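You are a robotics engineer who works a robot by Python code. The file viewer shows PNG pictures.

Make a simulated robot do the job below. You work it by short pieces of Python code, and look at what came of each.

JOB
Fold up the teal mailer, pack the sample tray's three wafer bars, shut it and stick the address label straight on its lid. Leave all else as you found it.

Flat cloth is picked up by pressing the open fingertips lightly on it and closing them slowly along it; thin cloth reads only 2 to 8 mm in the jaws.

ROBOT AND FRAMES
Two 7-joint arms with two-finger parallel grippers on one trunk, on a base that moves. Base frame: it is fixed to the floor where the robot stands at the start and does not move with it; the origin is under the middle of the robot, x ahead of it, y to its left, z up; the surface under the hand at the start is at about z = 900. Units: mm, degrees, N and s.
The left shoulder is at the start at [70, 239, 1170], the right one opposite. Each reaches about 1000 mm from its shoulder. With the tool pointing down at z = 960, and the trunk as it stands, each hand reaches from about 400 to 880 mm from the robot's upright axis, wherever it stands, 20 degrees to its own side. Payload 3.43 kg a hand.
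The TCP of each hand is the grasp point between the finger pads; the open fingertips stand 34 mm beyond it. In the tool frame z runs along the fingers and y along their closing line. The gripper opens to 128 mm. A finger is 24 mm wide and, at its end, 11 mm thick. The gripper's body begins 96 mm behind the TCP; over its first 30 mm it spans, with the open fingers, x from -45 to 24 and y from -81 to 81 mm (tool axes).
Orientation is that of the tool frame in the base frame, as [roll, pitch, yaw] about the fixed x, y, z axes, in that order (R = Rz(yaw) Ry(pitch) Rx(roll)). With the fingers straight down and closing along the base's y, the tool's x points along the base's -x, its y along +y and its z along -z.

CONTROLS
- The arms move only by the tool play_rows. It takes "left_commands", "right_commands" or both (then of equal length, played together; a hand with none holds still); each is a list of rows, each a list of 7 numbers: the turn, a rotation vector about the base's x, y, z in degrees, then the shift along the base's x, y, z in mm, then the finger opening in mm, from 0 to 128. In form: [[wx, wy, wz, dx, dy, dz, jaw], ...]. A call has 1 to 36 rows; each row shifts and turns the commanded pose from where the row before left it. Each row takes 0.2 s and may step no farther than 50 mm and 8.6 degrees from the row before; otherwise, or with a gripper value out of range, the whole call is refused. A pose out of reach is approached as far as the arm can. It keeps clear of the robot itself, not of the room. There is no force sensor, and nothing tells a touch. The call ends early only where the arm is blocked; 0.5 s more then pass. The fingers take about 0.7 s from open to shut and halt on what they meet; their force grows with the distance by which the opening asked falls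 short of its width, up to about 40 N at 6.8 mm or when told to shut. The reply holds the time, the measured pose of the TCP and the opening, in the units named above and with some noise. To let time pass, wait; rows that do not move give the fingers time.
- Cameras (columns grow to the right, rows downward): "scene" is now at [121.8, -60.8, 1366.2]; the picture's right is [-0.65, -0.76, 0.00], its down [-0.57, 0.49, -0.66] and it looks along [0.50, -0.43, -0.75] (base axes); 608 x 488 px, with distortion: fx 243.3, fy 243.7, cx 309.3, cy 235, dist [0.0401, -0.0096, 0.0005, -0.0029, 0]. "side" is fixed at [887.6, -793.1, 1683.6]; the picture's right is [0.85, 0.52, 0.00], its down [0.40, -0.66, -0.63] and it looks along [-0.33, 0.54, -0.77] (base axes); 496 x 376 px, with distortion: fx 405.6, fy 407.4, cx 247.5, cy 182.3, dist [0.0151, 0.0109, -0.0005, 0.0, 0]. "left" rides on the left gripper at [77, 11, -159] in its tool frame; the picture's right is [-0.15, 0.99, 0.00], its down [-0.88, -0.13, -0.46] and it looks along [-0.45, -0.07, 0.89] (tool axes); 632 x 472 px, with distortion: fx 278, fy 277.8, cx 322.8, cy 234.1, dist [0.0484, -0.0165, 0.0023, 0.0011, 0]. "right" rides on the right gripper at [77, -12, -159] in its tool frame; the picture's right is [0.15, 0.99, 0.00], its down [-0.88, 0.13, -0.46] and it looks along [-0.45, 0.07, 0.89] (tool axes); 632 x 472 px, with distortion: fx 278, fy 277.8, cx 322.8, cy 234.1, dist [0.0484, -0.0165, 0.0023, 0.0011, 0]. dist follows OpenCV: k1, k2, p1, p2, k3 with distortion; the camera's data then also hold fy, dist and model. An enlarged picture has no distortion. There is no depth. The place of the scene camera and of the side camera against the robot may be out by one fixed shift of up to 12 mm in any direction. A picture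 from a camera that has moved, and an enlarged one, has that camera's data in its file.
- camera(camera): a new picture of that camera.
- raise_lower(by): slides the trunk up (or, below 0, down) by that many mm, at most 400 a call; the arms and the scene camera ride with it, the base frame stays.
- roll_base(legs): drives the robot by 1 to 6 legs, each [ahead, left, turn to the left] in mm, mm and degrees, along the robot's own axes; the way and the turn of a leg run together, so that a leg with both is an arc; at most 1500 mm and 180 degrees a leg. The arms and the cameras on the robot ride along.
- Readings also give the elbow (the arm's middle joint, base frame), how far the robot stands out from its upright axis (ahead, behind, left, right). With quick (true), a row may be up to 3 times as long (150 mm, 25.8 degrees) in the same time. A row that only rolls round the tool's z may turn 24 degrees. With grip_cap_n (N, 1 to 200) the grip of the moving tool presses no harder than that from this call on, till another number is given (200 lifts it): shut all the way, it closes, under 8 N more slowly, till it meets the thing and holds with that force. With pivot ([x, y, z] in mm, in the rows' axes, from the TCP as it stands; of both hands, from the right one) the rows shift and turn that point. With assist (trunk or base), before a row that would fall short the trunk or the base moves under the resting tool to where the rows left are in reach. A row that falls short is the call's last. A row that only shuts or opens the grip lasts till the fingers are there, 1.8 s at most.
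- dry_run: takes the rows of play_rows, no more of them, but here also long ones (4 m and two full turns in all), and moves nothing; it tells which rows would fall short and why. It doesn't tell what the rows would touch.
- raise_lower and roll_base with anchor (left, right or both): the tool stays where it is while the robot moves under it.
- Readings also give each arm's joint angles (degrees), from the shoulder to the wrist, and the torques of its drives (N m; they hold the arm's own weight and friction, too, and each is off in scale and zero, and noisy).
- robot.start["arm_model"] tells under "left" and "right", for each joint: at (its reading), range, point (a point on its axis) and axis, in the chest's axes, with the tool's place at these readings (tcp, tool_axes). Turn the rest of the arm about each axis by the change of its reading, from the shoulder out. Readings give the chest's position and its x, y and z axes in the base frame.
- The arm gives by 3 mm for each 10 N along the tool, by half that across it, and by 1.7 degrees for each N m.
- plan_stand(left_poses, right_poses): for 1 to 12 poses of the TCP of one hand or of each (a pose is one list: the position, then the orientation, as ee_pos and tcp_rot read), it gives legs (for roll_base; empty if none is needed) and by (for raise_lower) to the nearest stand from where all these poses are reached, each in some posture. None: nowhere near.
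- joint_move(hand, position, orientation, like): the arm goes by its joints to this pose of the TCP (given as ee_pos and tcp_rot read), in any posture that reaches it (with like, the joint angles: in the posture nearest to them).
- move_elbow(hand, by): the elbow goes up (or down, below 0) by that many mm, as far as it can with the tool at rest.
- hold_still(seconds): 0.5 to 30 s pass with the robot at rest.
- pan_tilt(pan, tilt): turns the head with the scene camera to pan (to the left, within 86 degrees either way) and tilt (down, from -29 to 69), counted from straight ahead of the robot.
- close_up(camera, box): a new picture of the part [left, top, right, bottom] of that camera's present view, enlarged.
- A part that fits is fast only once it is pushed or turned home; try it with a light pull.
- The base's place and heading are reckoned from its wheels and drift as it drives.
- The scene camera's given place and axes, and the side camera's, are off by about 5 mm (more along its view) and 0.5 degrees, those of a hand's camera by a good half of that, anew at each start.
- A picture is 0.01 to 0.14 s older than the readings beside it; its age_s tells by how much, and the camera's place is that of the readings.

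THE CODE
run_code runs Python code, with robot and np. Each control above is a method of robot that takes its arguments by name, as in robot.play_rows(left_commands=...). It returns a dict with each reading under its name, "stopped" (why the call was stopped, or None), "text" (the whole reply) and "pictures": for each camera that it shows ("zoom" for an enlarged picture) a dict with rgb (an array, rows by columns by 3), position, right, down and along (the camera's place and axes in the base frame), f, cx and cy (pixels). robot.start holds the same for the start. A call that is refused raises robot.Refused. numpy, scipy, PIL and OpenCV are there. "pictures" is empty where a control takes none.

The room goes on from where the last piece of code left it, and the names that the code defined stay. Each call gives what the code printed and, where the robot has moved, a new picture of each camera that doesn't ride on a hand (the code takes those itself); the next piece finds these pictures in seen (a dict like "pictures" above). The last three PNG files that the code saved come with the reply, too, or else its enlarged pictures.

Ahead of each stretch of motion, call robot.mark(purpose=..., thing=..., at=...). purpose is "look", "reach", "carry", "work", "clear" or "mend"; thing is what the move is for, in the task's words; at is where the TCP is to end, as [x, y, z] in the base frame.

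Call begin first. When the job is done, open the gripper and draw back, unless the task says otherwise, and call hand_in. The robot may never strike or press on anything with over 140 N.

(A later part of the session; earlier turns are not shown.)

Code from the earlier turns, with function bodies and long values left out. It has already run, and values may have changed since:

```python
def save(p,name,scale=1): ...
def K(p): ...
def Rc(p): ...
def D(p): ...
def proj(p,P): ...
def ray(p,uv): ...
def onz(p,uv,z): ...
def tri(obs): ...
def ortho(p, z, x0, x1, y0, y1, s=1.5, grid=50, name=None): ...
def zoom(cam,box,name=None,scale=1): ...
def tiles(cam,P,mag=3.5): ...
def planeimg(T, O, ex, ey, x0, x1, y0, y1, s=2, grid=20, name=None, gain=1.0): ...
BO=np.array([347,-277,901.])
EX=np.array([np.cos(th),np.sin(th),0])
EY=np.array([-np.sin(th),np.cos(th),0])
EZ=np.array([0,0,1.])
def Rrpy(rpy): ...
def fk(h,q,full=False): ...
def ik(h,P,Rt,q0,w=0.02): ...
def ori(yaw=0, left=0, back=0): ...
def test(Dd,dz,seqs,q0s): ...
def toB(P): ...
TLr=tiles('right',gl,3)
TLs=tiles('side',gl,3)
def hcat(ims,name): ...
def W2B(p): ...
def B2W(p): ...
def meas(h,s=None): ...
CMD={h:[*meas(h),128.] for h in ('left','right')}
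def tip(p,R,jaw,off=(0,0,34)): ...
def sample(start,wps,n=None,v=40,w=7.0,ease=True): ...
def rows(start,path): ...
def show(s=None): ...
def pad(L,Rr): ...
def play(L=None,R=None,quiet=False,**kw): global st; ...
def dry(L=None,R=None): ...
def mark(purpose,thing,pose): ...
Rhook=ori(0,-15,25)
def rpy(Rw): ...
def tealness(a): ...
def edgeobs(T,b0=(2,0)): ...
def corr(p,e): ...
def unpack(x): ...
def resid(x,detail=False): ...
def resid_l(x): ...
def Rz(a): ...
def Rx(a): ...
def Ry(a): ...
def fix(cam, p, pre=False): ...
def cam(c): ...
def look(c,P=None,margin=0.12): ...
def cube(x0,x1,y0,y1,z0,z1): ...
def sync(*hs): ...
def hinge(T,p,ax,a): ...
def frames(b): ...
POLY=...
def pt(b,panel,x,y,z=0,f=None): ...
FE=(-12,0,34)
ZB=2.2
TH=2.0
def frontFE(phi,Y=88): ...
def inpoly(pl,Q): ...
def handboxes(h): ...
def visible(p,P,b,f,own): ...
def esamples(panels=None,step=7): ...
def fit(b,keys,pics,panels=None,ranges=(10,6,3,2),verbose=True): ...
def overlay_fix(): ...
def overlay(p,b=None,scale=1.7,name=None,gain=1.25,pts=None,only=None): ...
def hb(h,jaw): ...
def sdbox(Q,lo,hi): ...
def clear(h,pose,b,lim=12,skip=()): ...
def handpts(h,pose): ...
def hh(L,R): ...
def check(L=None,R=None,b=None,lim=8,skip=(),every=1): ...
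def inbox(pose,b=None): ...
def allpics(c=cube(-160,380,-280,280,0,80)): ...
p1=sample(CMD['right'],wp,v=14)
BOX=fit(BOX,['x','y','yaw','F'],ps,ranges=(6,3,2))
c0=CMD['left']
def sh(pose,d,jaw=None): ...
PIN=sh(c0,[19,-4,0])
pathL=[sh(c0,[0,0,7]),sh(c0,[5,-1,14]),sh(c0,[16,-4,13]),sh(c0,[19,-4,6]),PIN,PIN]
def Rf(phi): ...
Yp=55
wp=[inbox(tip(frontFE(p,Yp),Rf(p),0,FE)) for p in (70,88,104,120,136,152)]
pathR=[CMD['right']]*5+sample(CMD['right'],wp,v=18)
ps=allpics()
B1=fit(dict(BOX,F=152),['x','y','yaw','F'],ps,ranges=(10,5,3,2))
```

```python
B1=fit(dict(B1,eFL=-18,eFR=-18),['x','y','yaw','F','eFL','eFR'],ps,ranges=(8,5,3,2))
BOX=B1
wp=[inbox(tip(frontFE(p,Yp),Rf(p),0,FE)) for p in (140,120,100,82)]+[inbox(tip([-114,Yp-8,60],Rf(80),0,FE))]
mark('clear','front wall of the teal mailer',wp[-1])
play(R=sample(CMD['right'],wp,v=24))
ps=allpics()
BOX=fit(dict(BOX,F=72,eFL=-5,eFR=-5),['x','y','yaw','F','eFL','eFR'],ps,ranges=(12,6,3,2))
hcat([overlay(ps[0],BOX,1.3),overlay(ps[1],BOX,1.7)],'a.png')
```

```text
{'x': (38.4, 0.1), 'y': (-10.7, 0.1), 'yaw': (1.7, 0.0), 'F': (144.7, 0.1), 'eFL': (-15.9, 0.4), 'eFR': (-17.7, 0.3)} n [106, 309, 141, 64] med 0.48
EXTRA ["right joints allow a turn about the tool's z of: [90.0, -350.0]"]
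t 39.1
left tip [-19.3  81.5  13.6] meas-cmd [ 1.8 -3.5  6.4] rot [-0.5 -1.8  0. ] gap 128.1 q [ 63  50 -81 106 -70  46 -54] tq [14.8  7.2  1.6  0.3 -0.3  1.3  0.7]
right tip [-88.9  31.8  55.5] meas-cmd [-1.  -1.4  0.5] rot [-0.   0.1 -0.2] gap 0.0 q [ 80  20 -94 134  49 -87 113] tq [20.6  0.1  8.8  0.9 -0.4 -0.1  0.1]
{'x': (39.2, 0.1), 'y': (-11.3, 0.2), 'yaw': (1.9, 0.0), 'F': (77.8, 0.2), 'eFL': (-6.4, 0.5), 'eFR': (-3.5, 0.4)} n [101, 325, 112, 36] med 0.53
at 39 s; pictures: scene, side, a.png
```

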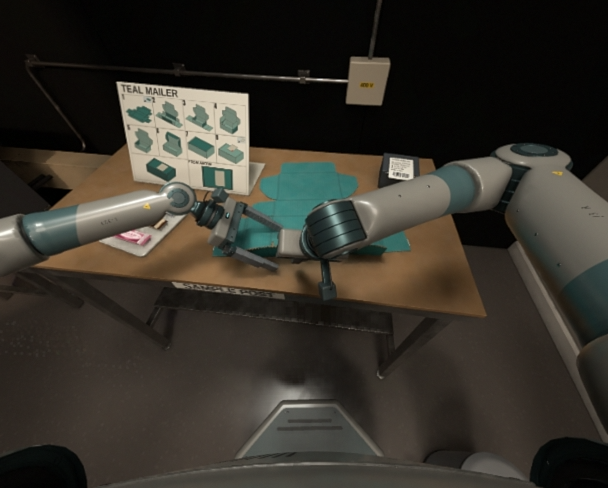

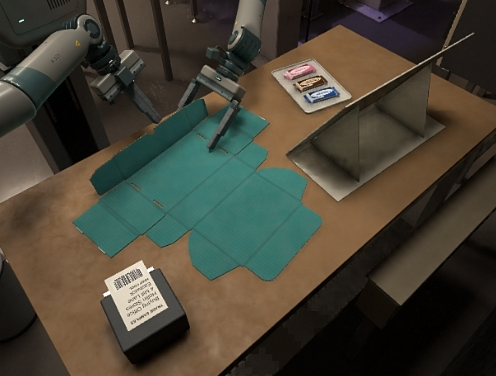

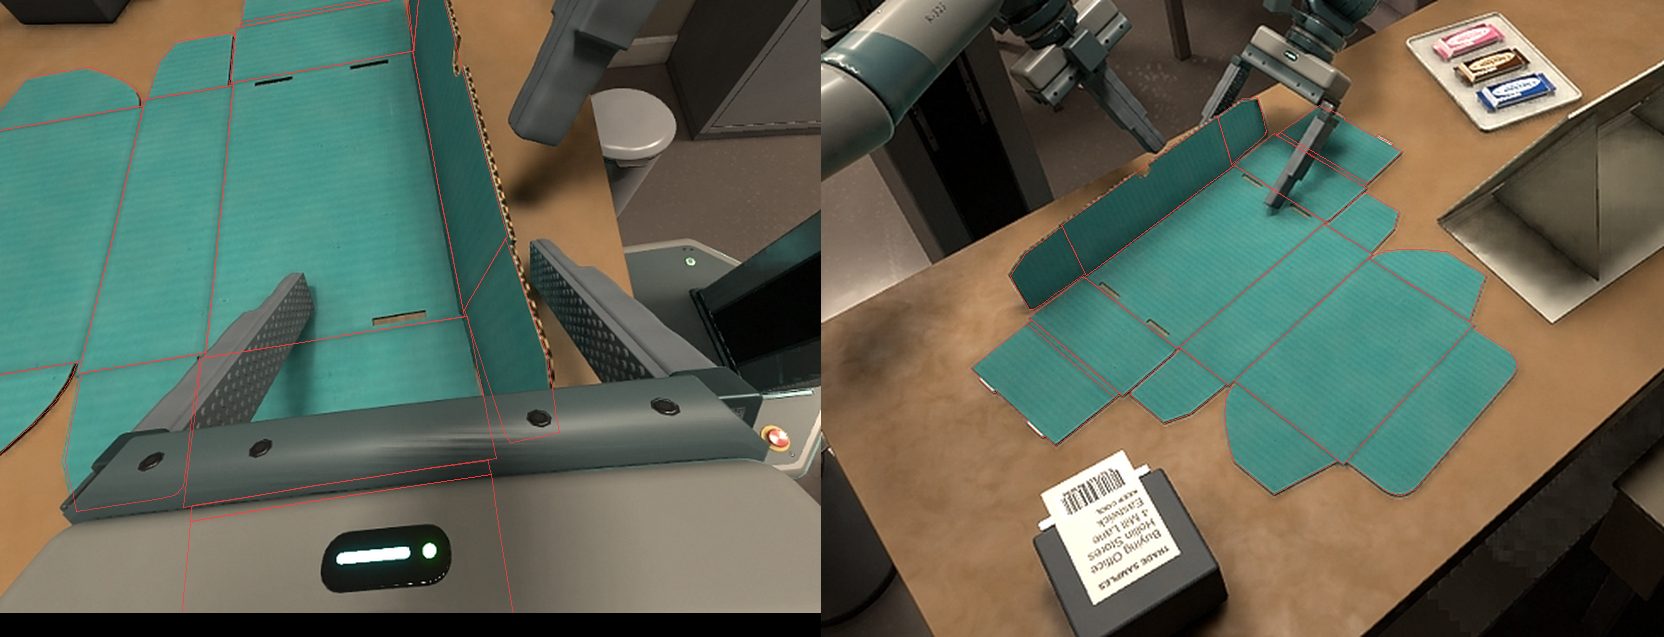

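```python
LOW=(-12,0,34)
Rg=ori(90,60,0)
GRIPb=tip([-77.4,92,11],Rg,0,LOW)      # in box frame
def xf(pose,M,c=(0,0,0)): c=np.array(c,float);return [M@(pose[0]-c)+c,M@pose[1],pose[2]]
c0=CMD['left']
G0=inbox(GRIPb)
pathL1=sample(c0,[sh(c0,[0,0,12]),sh(G0,[0,0,2],110),sh(G0,[0,0,0],30),G0],v=12)+[G0]*2
NB=dict(BOX,x=-5,y=0,yaw=0,F=90,eFL=0)
def rolled(a,b=NB,dz=1): return sh(inbox(xf(GRIPb,Rx(a),(0,120,0)),b),[0,0,dz])
pathL2=sample(G0,[rolled(-10.5)],v=12,w=2.5)
Ru=ori(0,-58,0);ULOW=(0,-11,34);UUP=(0,11,34)
print(Ru@ULOW,Ru@UUP)
pre=inbox(tip([124,-222,5],Ru,0,ULOW),NB)
sync('right')
pathR=sample(CMD['right'],[tip([-95,-60,105],ori(0,-28,15),0),tip([20,-225,95],ori(0,-48,3),0),tip([105,-228,35],Ru,0),pre],v=36)
pathL=pathL1+pathL2
print(len(pathL1),len(pathL2),len(pathR))
RB=dict(NB,roll=-10.5,z=22+1,y=2,oL=10,eBL=10,wL=10)
bs=[BOX]*len(pathL1)+[{k:BOX.get(k,0)+(RB[k]-BOX.get(k,0))*u for k in RB} for u in np.linspace(0,1,len(pathL2)+1)[1:]]
check(pathL,pathR,bs)
dry(pathL,pathR)
```

```text
[  0.    23.   -27.35] [ 0.   34.66 -8.69]
10 6 16
0 L {'base': (-0.5, 'f-'), 'table': (0.8, 'f-')} R {} hh 62.7
1 L {'base': (4.7, 'f-'), 'table': (6.7, 'f-')} R {} hh 91.8
2 L {'base': (7.5, 'f-')} R {} hh 115.8
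5 L {'eFL': (4.3, 'F+')} R {} hh 188.3
6 L {'F': (-3.5, 'f+'), 'eFL': (-9.5, 'F+')} R {} hh 217.6
7 L {'F': (-6.4, 'f+'), 'eFL': (-6.7, 'F+')} R {} hh 244.5
8 L {'F': (-6.4, 'f+'), 'eFL': (-6.7, 'F+')} R {} hh 268.1
9 L {'F': (-6.4, 'f+'), 'eFL': (-6.7, 'F+')} R {} hh 285.6
10 L {'F': (-6.4, 'f+'), 'eFL': (-7.0, 'F+')} R {} hh 297.4
11 L {'F': (-6.4, 'f+'), 'eFL': (-9.2, 'F+')} R {} hh 307.2
12 L {'F': (-5.5, 'f+'), 'eFL': (-9.4, 'F+')} R {} hh 319.5
13 L {'F': (-2.7, 'f+'), 'eFL': (-6.1, 'F+')} R {'iR': (-3.9, 'f-')} hh 334.6
14 L {'F': (-3.6, 'f-'), 'eFL': (-3.2, 'f-')} R {} hh 346.3
15 L {'F': (-1.0, 'f+'), 'eFL': (-1.0, 'f+')} R {'table': (5.0, 'f-')} hh 346.7
every row is in reach
at 39 s; pictures: scene, side
```

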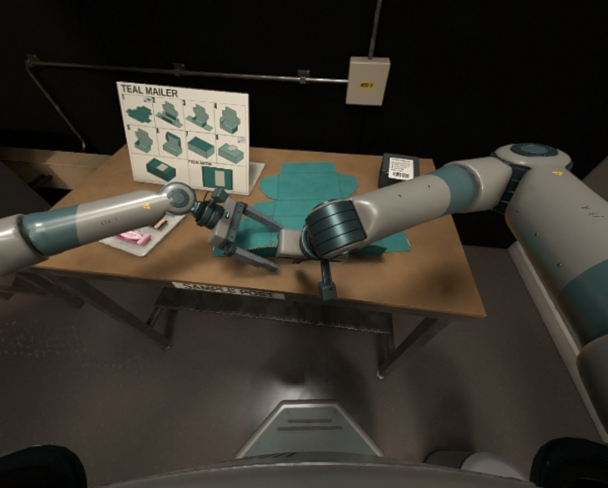

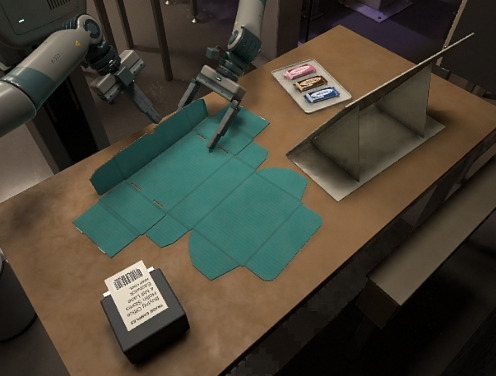

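```python
hov=tip([70,-232,112],ori(0,-56,0),0)
pathR=sample(CMD['right'],[tip([-92,-50,108],ori(0,-27,16),0),hov],v=38)
check(pathL1,pathR)
mark('reach','front wall of the teal mailer',G0)
play(pathL1,pathR)
ps=allpics()
BOX=fit(dict(BOX,F=89,eFL=0),['x','y','yaw','F','eFR'],ps,ranges=(8,5,3,2))
hcat([overlay(ps[0],BOX,1.3),overlay(ps[1],BOX,1.7)],'a.png')
overlay(ps[3],BOX,1.6,'b.png')
```

```text
0 L {'base': (-0.5, 'f-'), 'table': (0.8, 'f-')} R {} hh 64.2
1 L {'base': (4.7, 'f-'), 'table': (6.7, 'f-')} R {} hh 96.0
2 L {'base': (7.5, 'f-')} R {} hh 121.1
5 L {'eFL': (4.3, 'F+')} R {} hh 184.2
6 L {'F': (-3.5, 'f+'), 'eFL': (-9.5, 'F+')} R {} hh 207.5
7 L {'F': (-6.4, 'f+'), 'eFL': (-6.7, 'F+')} R {} hh 230.1
8 L {'F': (-6.4, 'f+'), 'eFL': (-6.7, 'F+')} R {} hh 253.1
9 L {'F': (-6.4, 'f+'), 'eFL': (-6.7, 'F+')} R {} hh 277.6
10 L {'F': (-6.4, 'f+'), 'eFL': (-6.7, 'F+')} R {} hh 304.9
11 L {'F': (-6.4, 'f+'), 'eFL': (-6.7, 'F+')} R {} hh 318.1
EXTRA ["left joints allow a turn about the tool's z of: [120.0, -320.0]", "right joints allow a turn about the tool's z of: [180.0, -190.0]"]
t 42.8
left tip [-43.   69.1  22.5] meas-cmd [-2.  -3.1  1.3] rot [ 0.4 -0.4 -0.3] gap 2.4 q [ 56  53 -77 110 -66  38 -60] tq [18.   8.3  6.   2.5  0.1 -0.3  0.4]
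right tip [  69.4 -233.5  109.8] meas-cmd [-0.5 -1.4 -2.1] rot [-0.2  0.1  0.1] gap 0.0 q [ 70  56 -74  85 133 -66  14] tq [20.4  6.4 10.3  1.3  0.8  0.   0.2]
{'x': (37.6, 0.1), 'y': (-10.4, 0.1), 'yaw': (1.6, 0.0), 'F': (89.6, 0.2), 'eFR': (-3.7, 0.2)} n [98, 278, 279, 164] med 0.57
at 43 s; pictures: scene, side, a.png, b.png
```

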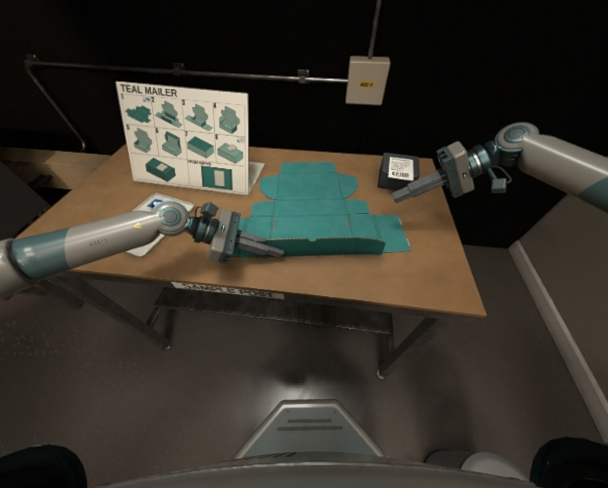

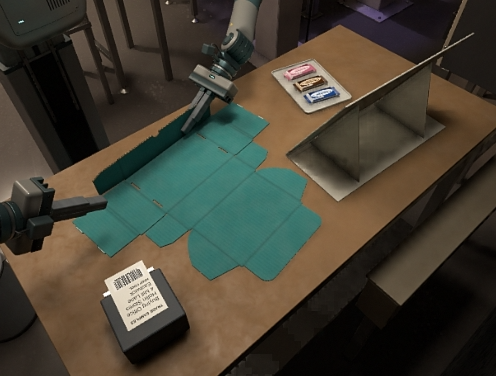

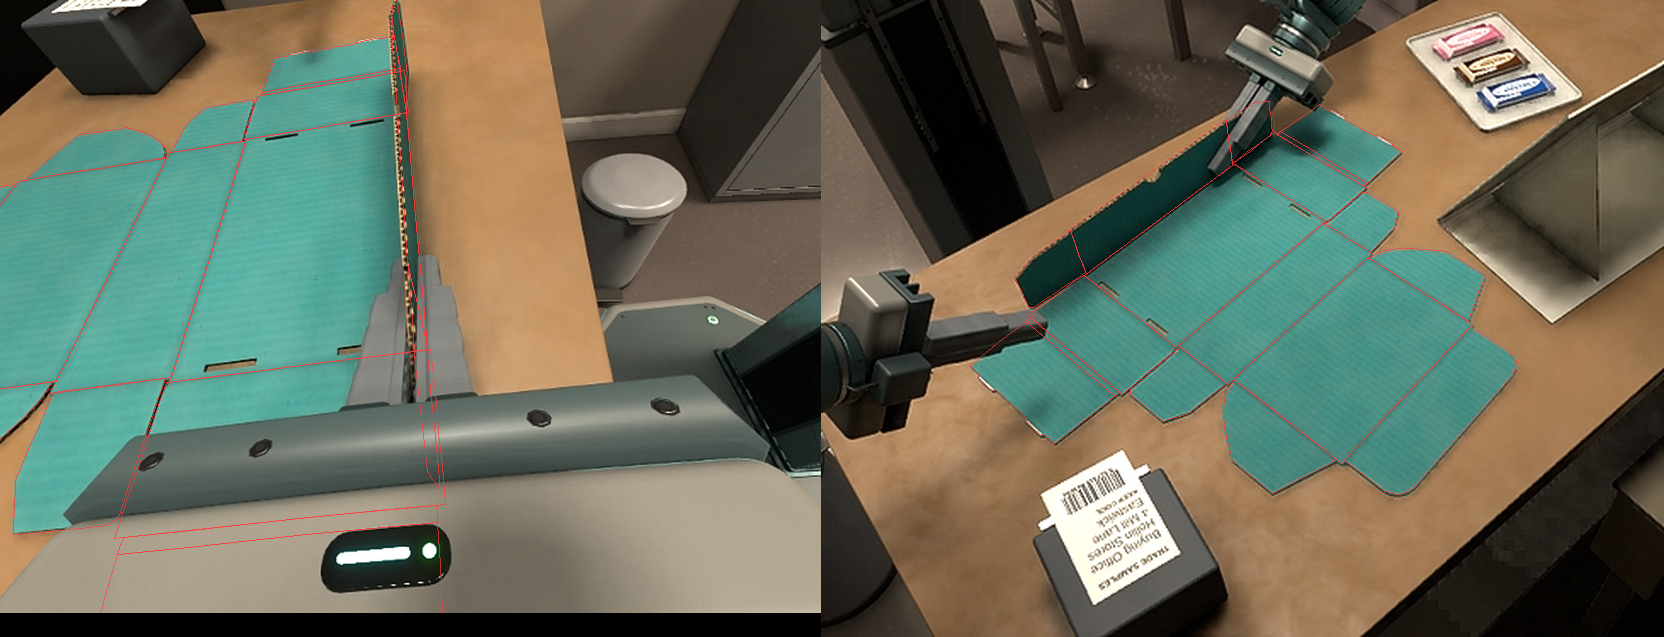

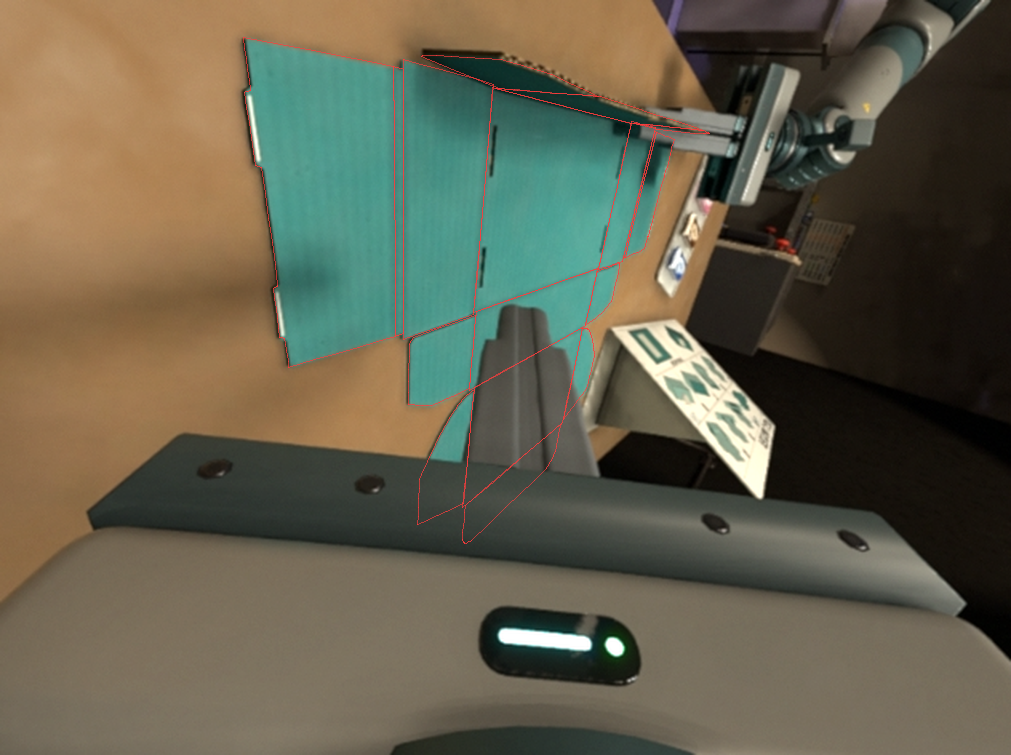

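```python
def tobox(pose,b=None):
    b=b or BOX;M=Rz(b['yaw']).T;return [M@(pose[0]-[b['x'],b['y'],0]),M@pose[1],pose[2]]
sync('left','right')
GRIPb=tobox(CMD['left'])
NB=dict(BOX,x=-5,y=0,yaw=0,F=90,eFL=0)
pathL=sample(CMD['left'],[rolled(-10.5)],n=8)
pathR=sample(CMD['right'],[tip([118,-228,75],Ru,0),pre],n=9)
mark('work','teal mailer (tip it to get under the back wall)',pathL[-1])
play(pathL,pathR)
ps=allpics()
RB=fit(dict(NB,roll=-10.5,z=23,y=2,oL=10,eBL=8,wL=8),['x','y','z','yaw','roll','pitch','B','lid','oR','eBR','wR','oL','wL','eBL'],ps,ranges=(12,8,5,3,2))
hcat([overlay(ps[2],RB,1.4),overlay(ps[1],RB,1.7)],'a.png')
overlay(ps[3],RB,1.6,'b.png')
print([pt(RB,'B',x,-117).round(1) for x in (110,140)],[pt(RB,'eBR',x,-190).round(1) for x in (110,133)])
```

```text
EXTRA ["left joints allow a turn about the tool's z of: [100.0, -330.0]", "right joints allow a turn about the tool's z of: [180.0, -180.0]"]
t 45.2
left tip [-79.2  86.8  32.2] meas-cmd [ 4.2 -0.1  3.1] rot [ 1.9 -0.6 -0.4] gap 2.4 q [ 45  57 -69 112 -53  40 -76] tq [ 9.1 11.7  0.6  0.9 -0.1  1.2  0.4]
right tip [ 119.8 -212.2   15.6] meas-cmd [0.8 3.9 1.2] rot [ 0.2 -0.  -0.1] gap 0.0 q [ 63  45 -74  66 134 -68   2] tq [23.2  7.   8.7  1.9  0.9 -0.2  0.1]
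{'x': (-1.4, 0.1), 'y': (2.3, 0.1), 'z': (14.4, 0.1), 'yaw': (-1.0, 0.0), 'roll': (-5.7, 0.1), 'pitch': (-0.5, 0.1), 'B': (-0.0, 0.2), 'lid': (-0.9, 0.2), 'oR': (1.0, 0.1), 'eBR': (0.4, 0.3), 'wR': (0.2, 0.2), 'oL': (3.7, 0.1), 'wL': (1.1, 0.4), 'eBL': (1.1, 0.4)} n [100, 288, 284, 101] med 0.37
[array([ 106.5, -116. ,   29.3]), array([ 136.5, -116.5,   29.5])] [array([ 105.2, -188.6,   37. ]), array([ 128.1, -189. ,   37.2])]
at 45 s; pictures: scene, side, a.png, b.png
```

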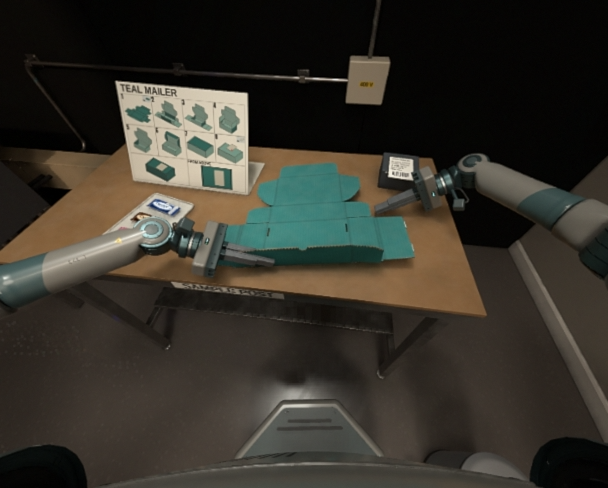

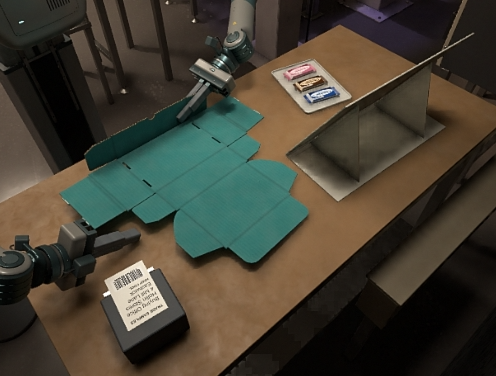

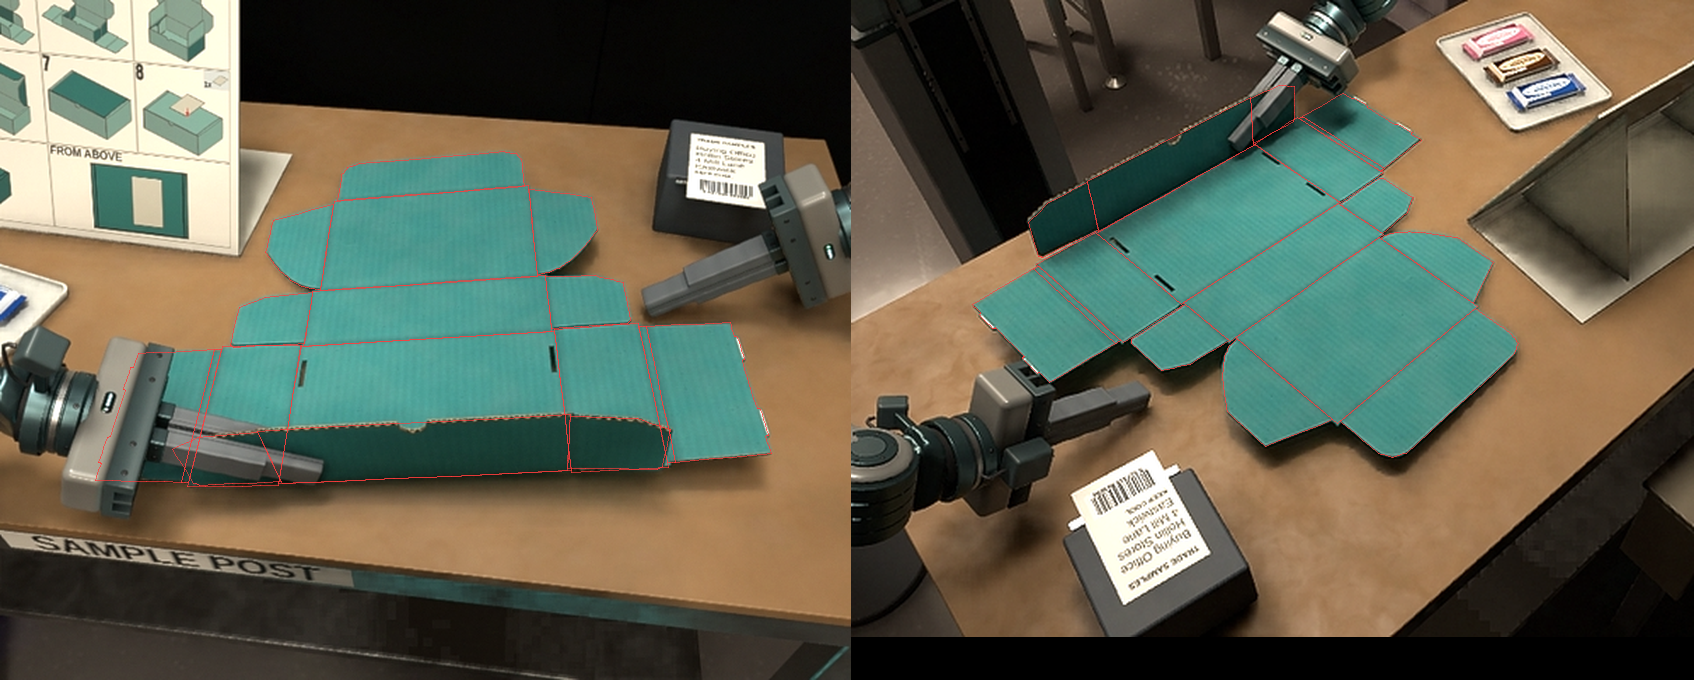

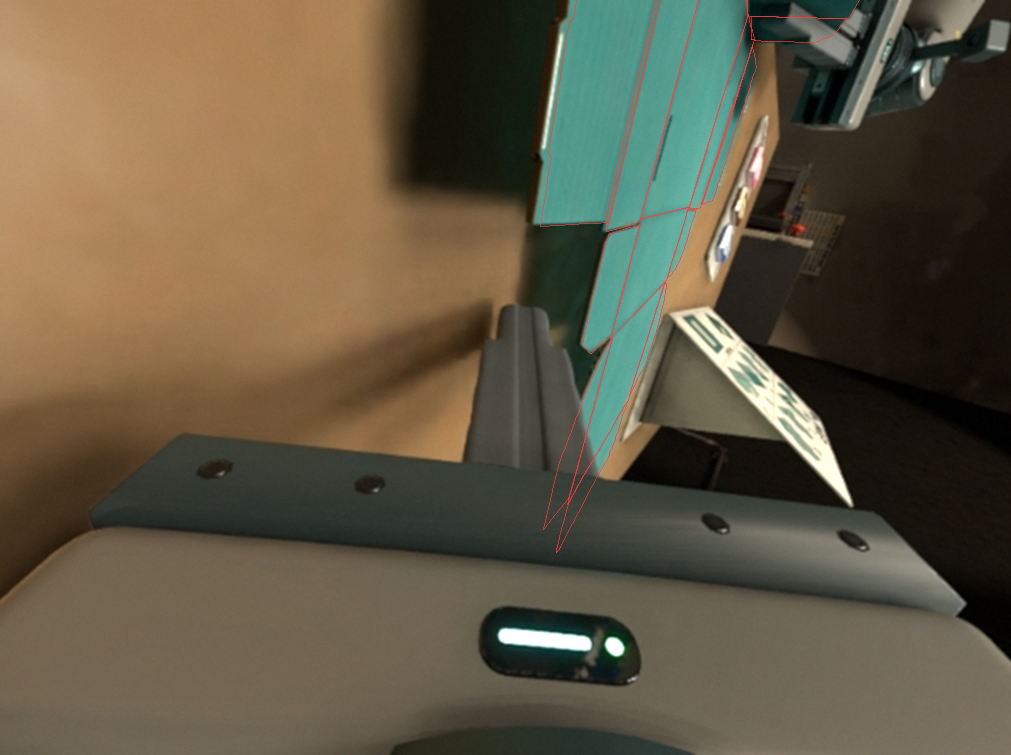

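```python
print(pt(RB,'eFL',-80,187,-1))
c0=CMD['left']
L1=sh(xf(c0,Rx(-3.5),(0,187,0)),[0,0,9])
pathL=sample(c0,[L1],n=4)
sync('right')
NB=dict(BOX,x=-3,y=2,yaw=-0.6,F=90,eFL=0)
under=inbox(tip([133,-112,4],Ru,0,ULOW),NB)
pathR=sample(CMD['right'],[inbox(tip([133,-212,4],Ru,0,ULOW),NB)],n=3)
mark('reach','back wall of the teal mailer',under)
play(pathL,pathR)
ps=allpics()
KE=['x','y','z','yaw','roll','pitch','B','lid','oR','eBR','wR','oL','wL','eBL']
RB=fit(dict(RB,roll=-10.5,z=36,oL=5),KE,ps,ranges=(12,8,5,3,2))
hcat([overlay(ps[2],RB,1.4),overlay(ps[3],RB,1.35)],'a.png')
print([pt(RB,'B',x,-117).round(1) for x in (110,140)],[pt(RB,'eBR',x,-190).round(1) for x in (110,133)],pt(RB,'eFL',-80,187,-1))
```

```text
[-75.43 190.     0.82]
EXTRA ["left joints allow a turn about the tool's z of: [100.0, -330.0]", "right joints allow a turn about the tool's z of: [180.0, -180.0]"]
t 46.4
left tip [-81.6  90.   43. ] meas-cmd [ 1.8  1.4 -2. ] rot [0.3 0.2 0. ] gap 2.6 q [ 41  57 -65 110 -46  40 -83] tq [17.3 11.9  7.1  4.3  0.9 -0.3  0.2]
right tip [ 127.3 -207.3   13.9] meas-cmd [-0.6 -1.8  0.6] rot [ 0.1  0.1 -0. ] gap 0.0 q [ 63  44 -74  64 134 -68   1] tq [23.3  6.4  8.9  1.4  0.9 -0.2  0.1]
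{'x': (-3.1, 0.1), 'y': (5.0, 0.1), 'z': (32.7, 0.2), 'yaw': (-0.2, 0.0), 'roll': (-10.8, 0.1), 'pitch': (0.1, 0.1), 'B': (0.3, 0.3), 'lid': (-1.4, 0.3), 'oR': (0.7, 0.1), 'eBR': (0.2, 0.3), 'wR': (-0.2, 0.2), 'oL': (5.9, 0.2), 'wL': (0.7, 0.4), 'eBL': (0.9, 0.4)} n [101, 294, 281, 1] med 0.32
[array([ 106.4, -110.3,   56.8]), array([ 136.4, -110.4,   56.9])] [array([ 106.1, -182. ,   70.6]), array([ 129.1, -182.1,   70.7])] [-79.77 189.76   3.6 ]
at 46 s; pictures: scene, side, a.png
```

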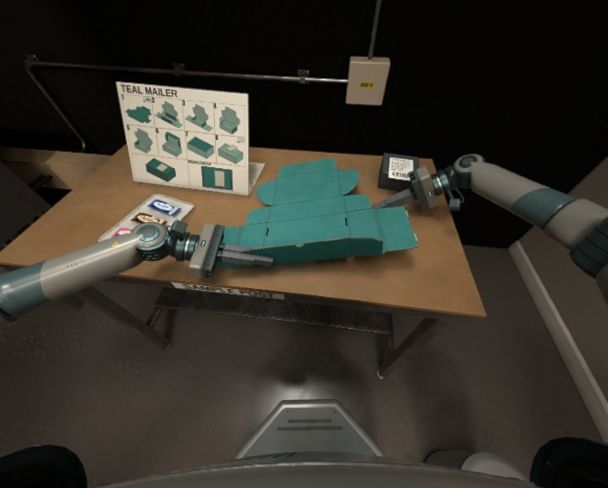

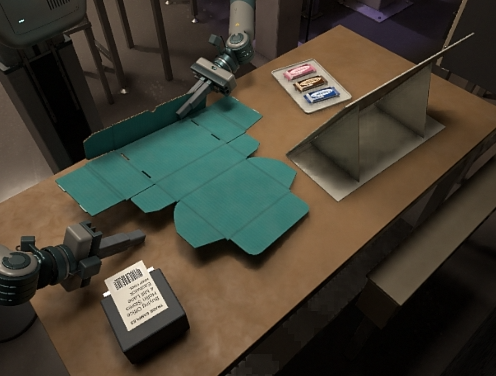

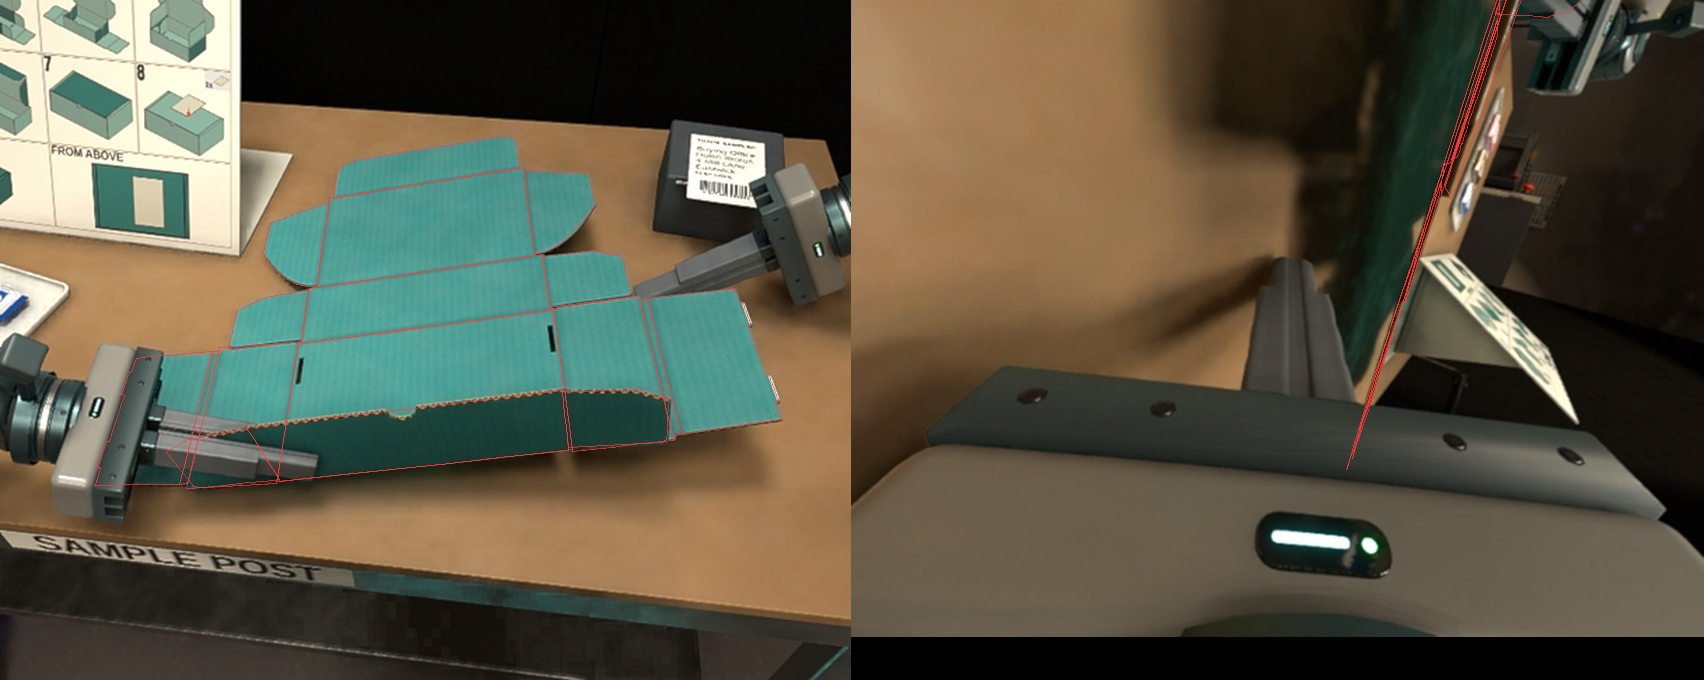

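```python
NB=dict(BOX,x=-3.1,y=2.5,yaw=-0.2,F=90,eFL=0,eFR=-3.5)
sync('right')
mid=inbox(tip([133,-150,4],Ru,0,ULOW),NB);under=inbox(tip([133,-110,4],Ru,0,ULOW),NB)
pathR=sample(CMD['right'],[mid],n=3,ease=False)+sample(mid,[under],n=3,ease=False)
c0=CMD['left']
L2=sh(xf(c0,Rx(4.3),(0,190,0)),[0,0,-1])
pathL=[c0]*3+sample(c0,[L2],n=3,ease=False)
bs=[RB]*3+[dict(RB,roll=-10.8+4.3*u,z=32.7-(14.3+2)*u,y=5-2*u) for u in (.33,.67,1)]
check(None,pathR,bs)
Rp62=Ry(3)@ori(90,62,0);GP=38;FAR2=(-12,-GP/2-5.5,34)
PIN2=inbox(tip([-37,84,ZB-8],Rp62,GP,FAR2),NB)
print(clear('left',PIN2,NB),clear('left',sh(PIN2,[0,0,6]),dict(NB,B=142)))
p=PIN2;print(p[0]+p[1]@[-12,GP/2,34],p[0]+p[1]@[-12,GP/2,-60])
pathL2=[sh(L2,[2,0,0],8),sh(L2,[10,0,0],26)]+sample(sh(L2,[10,0,0],26),[sh(PIN2,[0,0,20]),PIN2],n=7)
for q in pathL2: print(q[0].round(1),q[2],clear('left',q,dict(RB,roll=-6.5,z=16.4,y=3),5))
```

```text
0 L {} R {'table': (4.4, 'f-')} hh 326.8
1 L {} R {'table': (4.2, 'f-')} hh 309.9
2 L {} R {'table': (4.0, 'f-')} hh 293.7
3 L {} R {'eBR': (-7.7, 'F+'), 'table': (4.0, 'f-')} hh 283.8
4 L {} R {'eBR': (-7.3, 'F-'), 'table': (4.0, 'f-')} hh 274.2
5 L {} R {'B': (-3.3, 'f+'), 'lid': (5.4, 'f+'), 'eBR': (-9.2, 'F-'), 'wR': (7.5, 'f+'), 'table': (4.0, 'f-')} hh 264.9
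{'base': (-5.3, 'f-'), 'F': (-0.3, 'F+'), 'eFL': (-1.8, 'F+'), 'oL': (9.4, 'f-'), 'table': (-6.1, 'f-')} {'base': (-1.6, 'f-'), 'F': (-0.3, 'F+'), 'eFL': (-1.6, 'F+'), 'wL': (5.2, 'body'), 'table': (-0.1, 'f-')}
[-83.25  86.78  -3.52] [-80.65 169.77  40.55]
[-81.4 117.3  48.4] 8.0 {'F': (1.4, 'F-'), 'eFL': (1.2, 'F-')}
[-73.4 117.3  48.4] 26.0 {}
[-71.1 115.9  48.3] 27.577327710211843 {'F': (3.8, 'f+'), 'eFL': (3.9, 'f+')}
[-67.5 113.8  47.5] 30.445196274233375 {'F': (1.4, 'F+'), 'eFL': (1.4, 'F+')}
[-64.7 112.2  46. ] 33.31306483825491 {'F': (-0.2, 'F+'), 'eFL': (-0.4, 'F+')}
[-63.1 111.3  43.8] 36.180933402276445 {'F': (-0.8, 'F+'), 'eFL': (-1.1, 'F+')}
[-62.8 111.1  40. ] 38.0 {'base': (2.8, 'f-'), 'F': (-0.4, 'F+'), 'eFL': (-1.0, 'F+')}
[-62.8 111.1  28.4] 38.0 {'base': (-5.5, 'f-'), 'F': (-0.4, 'F+'), 'eFL': (-1.4, 'F+'), 'table': (0.3, 'f-')}
[-62.8 111.1  22. ] 38.0 {'base': (-6.5, 'f-'), 'F': (-0.4, 'F+'), 'eFL': (-1.7, 'F+'), 'table': (-6.1, 'f-')}
at 46 s; pictures: none, as the robot has not moved
```

```python
Rp62=ori(90,62,0);GP=41;FAR2=(-12,-GP/2-5.5,34)
PIN2=inbox(tip([-37,86,ZB-7.5],Rp62,GP,FAR2),NB)
pathL2=[sh(L2,[0,0,0],12),sh(L2,[7,0,0],28)]+sample(sh(L2,[7,0,0],28),[sh(PIN2,[0,0,22]),sh(PIN2,[0,0,10]),PIN2],n=7)
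mark('reach','back wall of the teal mailer',under)
play(pathL+pathL2,pathR)
ps=allpics()
B1=fit(dict(NB,B=30,eBR=25,F=86),['x','y','z','yaw','roll','pitch','F','B','lid','eBR','wR','oL'],ps,ranges=(16,10,5,3,2))
hcat([overlay(ps[2],B1,1.4),overlay(ps[1],B1,1.7)],'a.png')
hcat([overlay(ps[0],B1,1.35),overlay(ps[3],B1,1.35)],'b.png')
```

```text
EXTRA ["left joints allow a turn about the tool's z of: [110.0, -320.0]", "right joints allow a turn about the tool's z of: [180.0, -190.0]"]
t 50.5
left tip [-63.   82.4  17.3] meas-cmd [ 2.2 -0.3 11.1] rot [-1.5 -1.4  0.4] gap 40.5 q [ 49  55 -73 110 -59  39 -70] tq [ 5.5 11.4 -5.  -4.2 -2.9  1.6  0.7]
right tip [ 130.8 -101.6   12.3] meas-cmd [ 1.1  0.7 -0.8] rot [-0.4 -0.4 -0.1] gap 0.0 q [ 64  38 -76  70 129 -58  10] tq [27.8  3.1 11.6  4.2  2.  -0.1  0.2]
{'x': (14.2, 0.1), 'y': (16.6, 0.2), 'z': (6.4, 0.1), 'yaw': (-0.6, 0.0), 'roll': (0.0, 0.0), 'pitch': (-6.8, 0.1), 'F': (80.3, 0.2), 'B': (3.8, 0.4), 'lid': (25.6, 0.4), 'eBR': (41.7, 0.3), 'wR': (-10.9, 0.9), 'oL': (2.7, 0.1)} n [108, 165, 178, 91] med 0.46
at 50 s; pictures: scene, side, a.png, b.png
```

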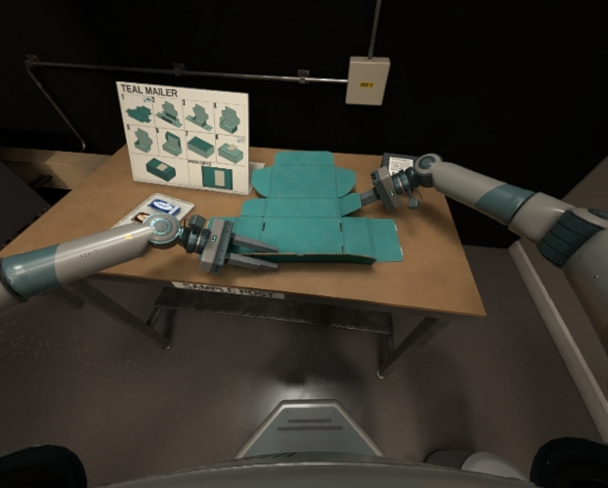

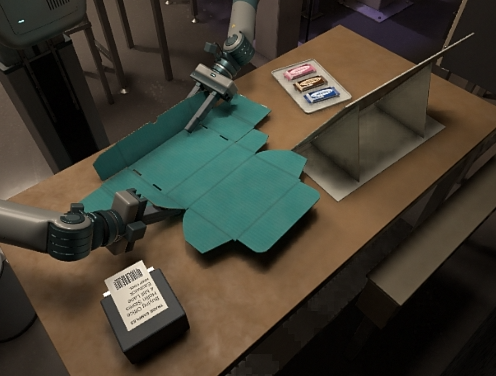

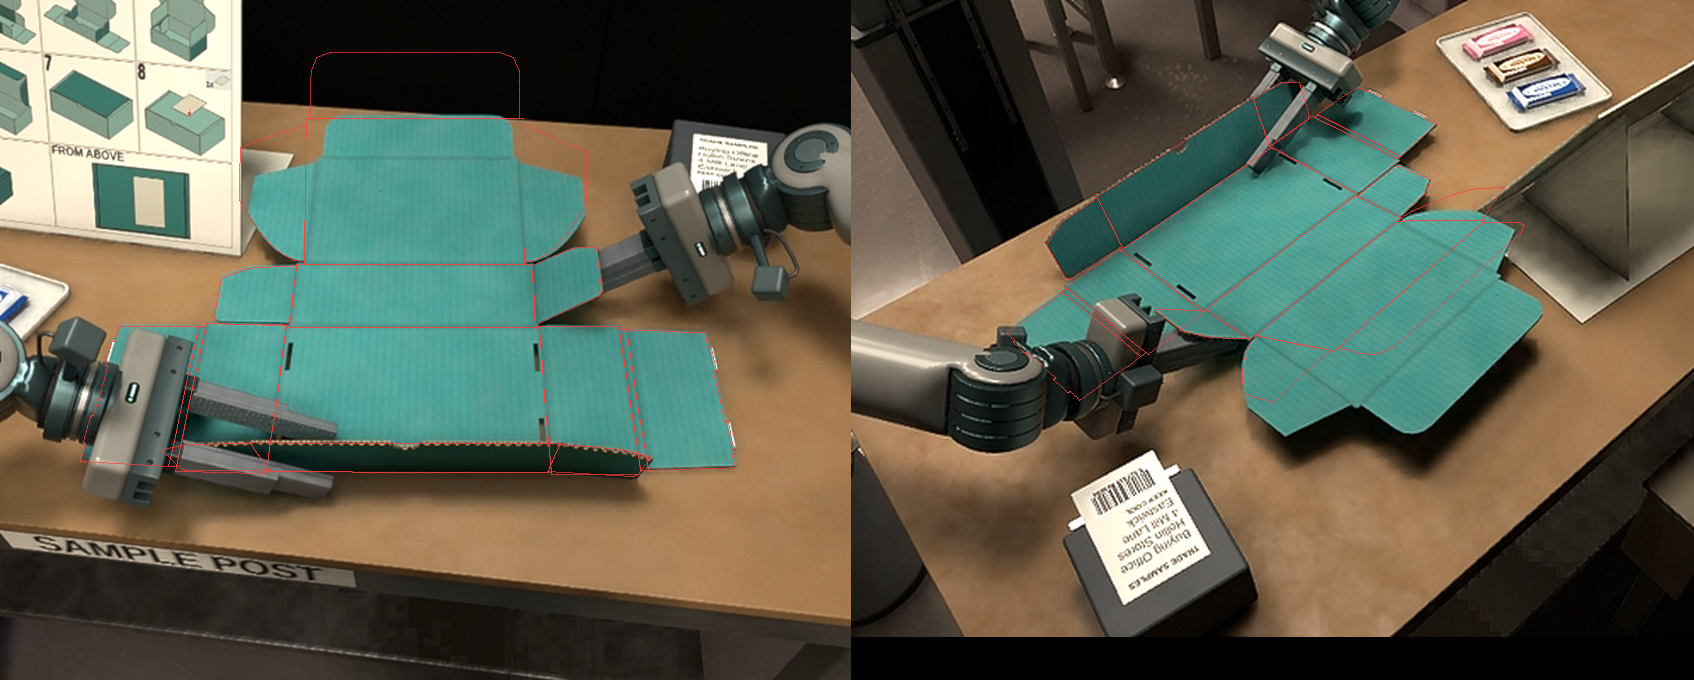

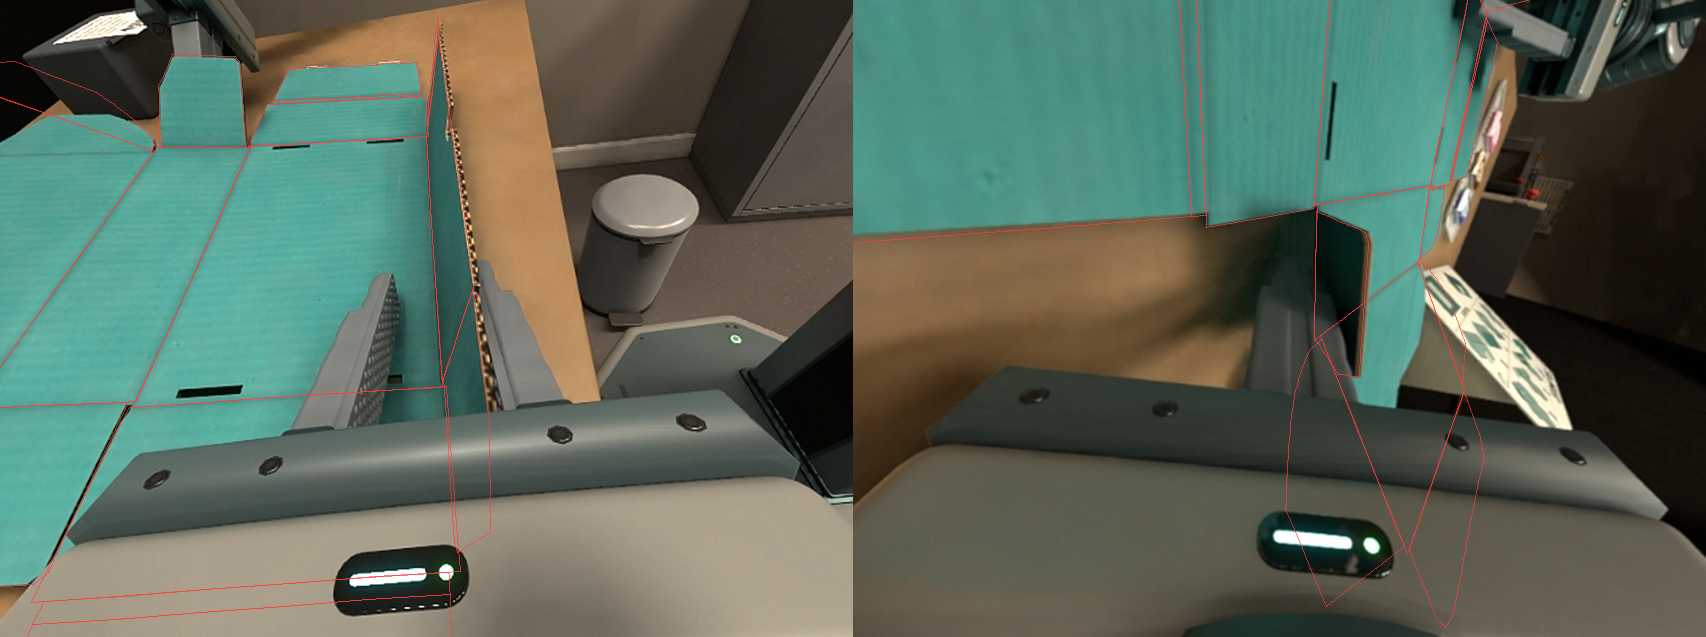

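```python
B1=fit(dict(B1,lid=0,wR=0),['x','y','z','yaw','roll','pitch','F','B','lid','eBR','oL'],ps,ranges=(8,5,3,2))
def fingerpts(jaw=0,step=2.):
    P=[]
    for k,(lo,hi) in hb('right',jaw).items():
        if k[0] in 'fF':
            ax=[np.linspace(a,c,int((c-a)/step)+1) for a,c in zip(lo,hi)];P.append(np.stack(np.meshgrid(*ax),-1).reshape(-1,3))
    return np.concatenate(P)
FP=fingerpts()
def touch(b,panel,xy,R,jaw=0,gap=0,side=-1,FPs=None):
    # pose with the fingertip centre over panel point xy, touching the panel's outer (side=-1) or inner face
    T=frames(b)[panel];n=T[:3,2];p=(T@[xy[0],xy[1],0,1])[:3]-34*R[:,2]
    Q=((FP if FPs is None else FPs)@R.T+p-T[:3,3])@T[:3,:3];m=inpoly(POLY[panel],Q[:,:2])
    d=(-TH-gap-Q[m,2].max()) if side<0 else (gap-Q[m,2].min())
    return [p+d*n,R,float(jaw)]
FB=dict(BOX,x=B1['x'],y=B1['y'],yaw=B1['yaw'],F=84,eFL=0,eFR=-3.5)
def Rb(phi): return Rz(FB['yaw'])@ori(0,np.interp(phi,[30,90,143],[-58,-50,-45]),np.interp(phi,[30,80,115,143],[0,-12,-12,-4]))
def backpose(phi,b): return touch(dict(b,B=phi),'B',(76.4+np.interp(phi,[30,70,100,143],[62,52,52,56]),np.interp(phi,[30,90],[-112,-100])),Rb(phi))
for phi in (30,40,50,65,80,100,120,143):
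    q=backpose(phi,FB);print(phi,(q[0]+34*q[1][:,2]).round(1),clear('right',q,dict(FB,B=phi,eBR=np.interp(phi,[30,90],[35,0])),8),clear('left',sh(CMD['left'],[2,0,8]),dict(FB,B=phi),8,skip=('base','F','eFL')))
print(CMD['right'][0]+34*CMD['right'][1][:,2])
```

```text
{'x': (14.3, 0.1), 'y': (16.3, 0.2), 'z': (6.5, 0.1), 'yaw': (-0.6, 0.0), 'roll': (0.2, 0.0), 'pitch': (-6.9, 0.1), 'F': (80.2, 0.2), 'B': (3.7, 0.3), 'lid': (-1.8, 0.3), 'eBR': (42.1, 0.3), 'oL': (2.4, 0.1)} n [124, 242, 257, 110] med 0.39
30 [154.  -97.2  14.5] {'B': (-0.4, 'f+'), 'eBR': (-2.0, 'F+'), 'wR': (1.7, 'f+'), 'table': (5.2, 'f-')} {'table': (2.7, 'f+')}
40 [149.6 -95.2  23.2] {'B': (-0.3, 'f+'), 'eBR': (-0.6, 'f+'), 'wR': (-3.2, 'F+')} {'table': (2.7, 'f+')}
50 [143.7 -93.1  31.2] {'B': (0.2, 'f+'), 'eBR': (0.1, 'f+'), 'wR': (-2.6, 'F+')} {'table': (2.7, 'f+')}
65 [129.7 -90.   42.2] {'B': (-0.1, 'f+'), 'lid': (6.8, 'f+'), 'eBR': (-0.1, 'f+'), 'wR': (-6.7, 'body')} {'table': (2.7, 'f+')}
80 [113.  -86.8  50.9] {'B': (0.1, 'f+'), 'lid': (2.7, 'f+'), 'eBR': (1.7, 'f-'), 'wR': (-4.5, 'body')} {'table': (2.7, 'f+')}
100 [ 95.9 -84.6  56.1] {'B': (0.3, 'f-'), 'eBR': (3.1, 'f-')} {'table': (2.7, 'f+')}
120 [ 76.5 -84.4  56.8] {'B': (0.5, 'f-'), 'eBR': (4.6, 'f-')} {'table': (2.7, 'f+')}
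143 [ 54.  -84.1  47.9] {'B': (0.9, 'f-'), 'eBR': (5.6, 'f-')} {'wL': (-5.1, 'body'), 'table': (2.7, 'f+')}
[ 129.54 -102.13   13.33]
at 50 s; pictures: none, as the robot has not moved
```

```python
def planept(T,cam_,xy,zz):
    P=BO+zz*EZ+xy[0]*EX+xy[1]*EY; return fix(cam_,T[0],True),proj(T[0],P)[0]
LC=[]
for a,b in [((207.5,-258.5),(222.7,-264)),((189.3,-328.3),(204.2,-336.2)),((313,-285.5),(331,-292)),((243,-247),(261,-253)),((340,-272),(362,-279.5))]:
    X,e=tri([planept(TLr,'right',a,89),planept(TLs,'side',b,89)]);print(X,e);LC.append(X)
ex_=(LC[2]-LC[0]);ex_[2]=0;print('label len',np.linalg.norm(LC[2]-LC[0]),'w',np.linalg.norm(LC[1]-LC[0]),'yaw',np.degrees(np.arctan2(ex_[1],ex_[0])))
ex_/=np.linalg.norm(ex_);ey_=np.array([-ex_[1],ex_[0],0]);LR=np.stack([ex_,ey_,EZ],1);LO=(LC[0]+LC[1])/2
def dispclear(h,pose):
    Q=(handpts(h,pose)-LO)@LR
    return round(float(min(sdbox(Q,(0,-38,-3),(115,38,3)).min(),sdbox(Q,(24,-58,-125),(145,58,0)).min())),1)
def Rb(phi): return Rz(FB['yaw'])@ori(0,np.interp(phi,[30,80,110,143],[-58,-56,-50,-45]),np.interp(phi,[30,60,85,120,143],[-4,-20,-20,-10,-3]))
def backpose(phi,b): return touch(dict(b,B=phi),'B',(76.4+np.interp(phi,[30,50,70,100,143],[58,54,48,50,56]),np.interp(phi,[30,90],[-112,-103])),Rb(phi))
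for phi in (30,40,50,65,80,100,120,143):
    q=backpose(phi,FB);print(phi,(q[0]+34*q[1][:,2]).round(1),clear('right',q,dict(FB,B=phi,eBR=np.interp(phi,[30,70],[35,0])),10),dispclear('right',q))
```

```text
[ 212.98 -259.47   74.52] [np.float64(0.28468385728571566), np.float64(0.2846838572857423)]
[ 194.26 -332.93   74.1 ] [np.float64(0.2834995545806483), np.float64(0.283499554580516)]
[ 323.32 -287.5    75.12] [np.float64(0.3710950049518805), np.float64(0.371095004951821)]
[ 250.94 -247.48   72.79] [np.float64(0.5200518621316037), np.float64(0.5200518621316201)]
[ 353.67 -273.76   72.1 ] [np.float64(0.7106909880910353), np.float64(0.7106909880909648)]
label len 113.84674585121508 w 75.81635813725896 yaw -14.2577985853672
30 [150.6 -97.2  12.5] {'B': (-0.2, 'f+'), 'eBR': (-1.0, 'F+'), 'wR': (3.1, 'F+'), 'table': (2.5, 'f-')} 8.9
40 [146.1 -95.6  22. ] {'B': (-0.4, 'f+'), 'eBR': (-0.5, 'f+'), 'wR': (-0.4, 'F+')} 10.4
50 [139.5 -94.1  30.8] {'B': (-0.1, 'f+'), 'eBR': (-0.0, 'f+'), 'wR': (0.3, 'F+')} 10.9
65 [125.  -91.6  40.3] {'B': (0.5, 'f+'), 'eBR': (0.9, 'f+'), 'wR': (0.3, 'body')} 17.1
80 [111.8 -89.3  47.7] {'B': (0.2, 'f+'), 'lid': (8.0, 'f+'), 'eBR': (1.0, 'f-'), 'wR': (7.3, 'f+')} 29.5
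100 [ 96.4 -87.6  54.2] {'B': (0.7, 'f-'), 'eBR': (2.2, 'f-')} 59.0
120 [ 77.2 -87.4  56. ] {'B': (1.3, 'f-'), 'eBR': (3.0, 'f-')} 92.8
143 [ 54.  -87.1  48. ] {'B': (1.6, 'f-'), 'eBR': (3.6, 'f-')} 129.4
at 50 s; pictures: none, as the robot has not moved
```

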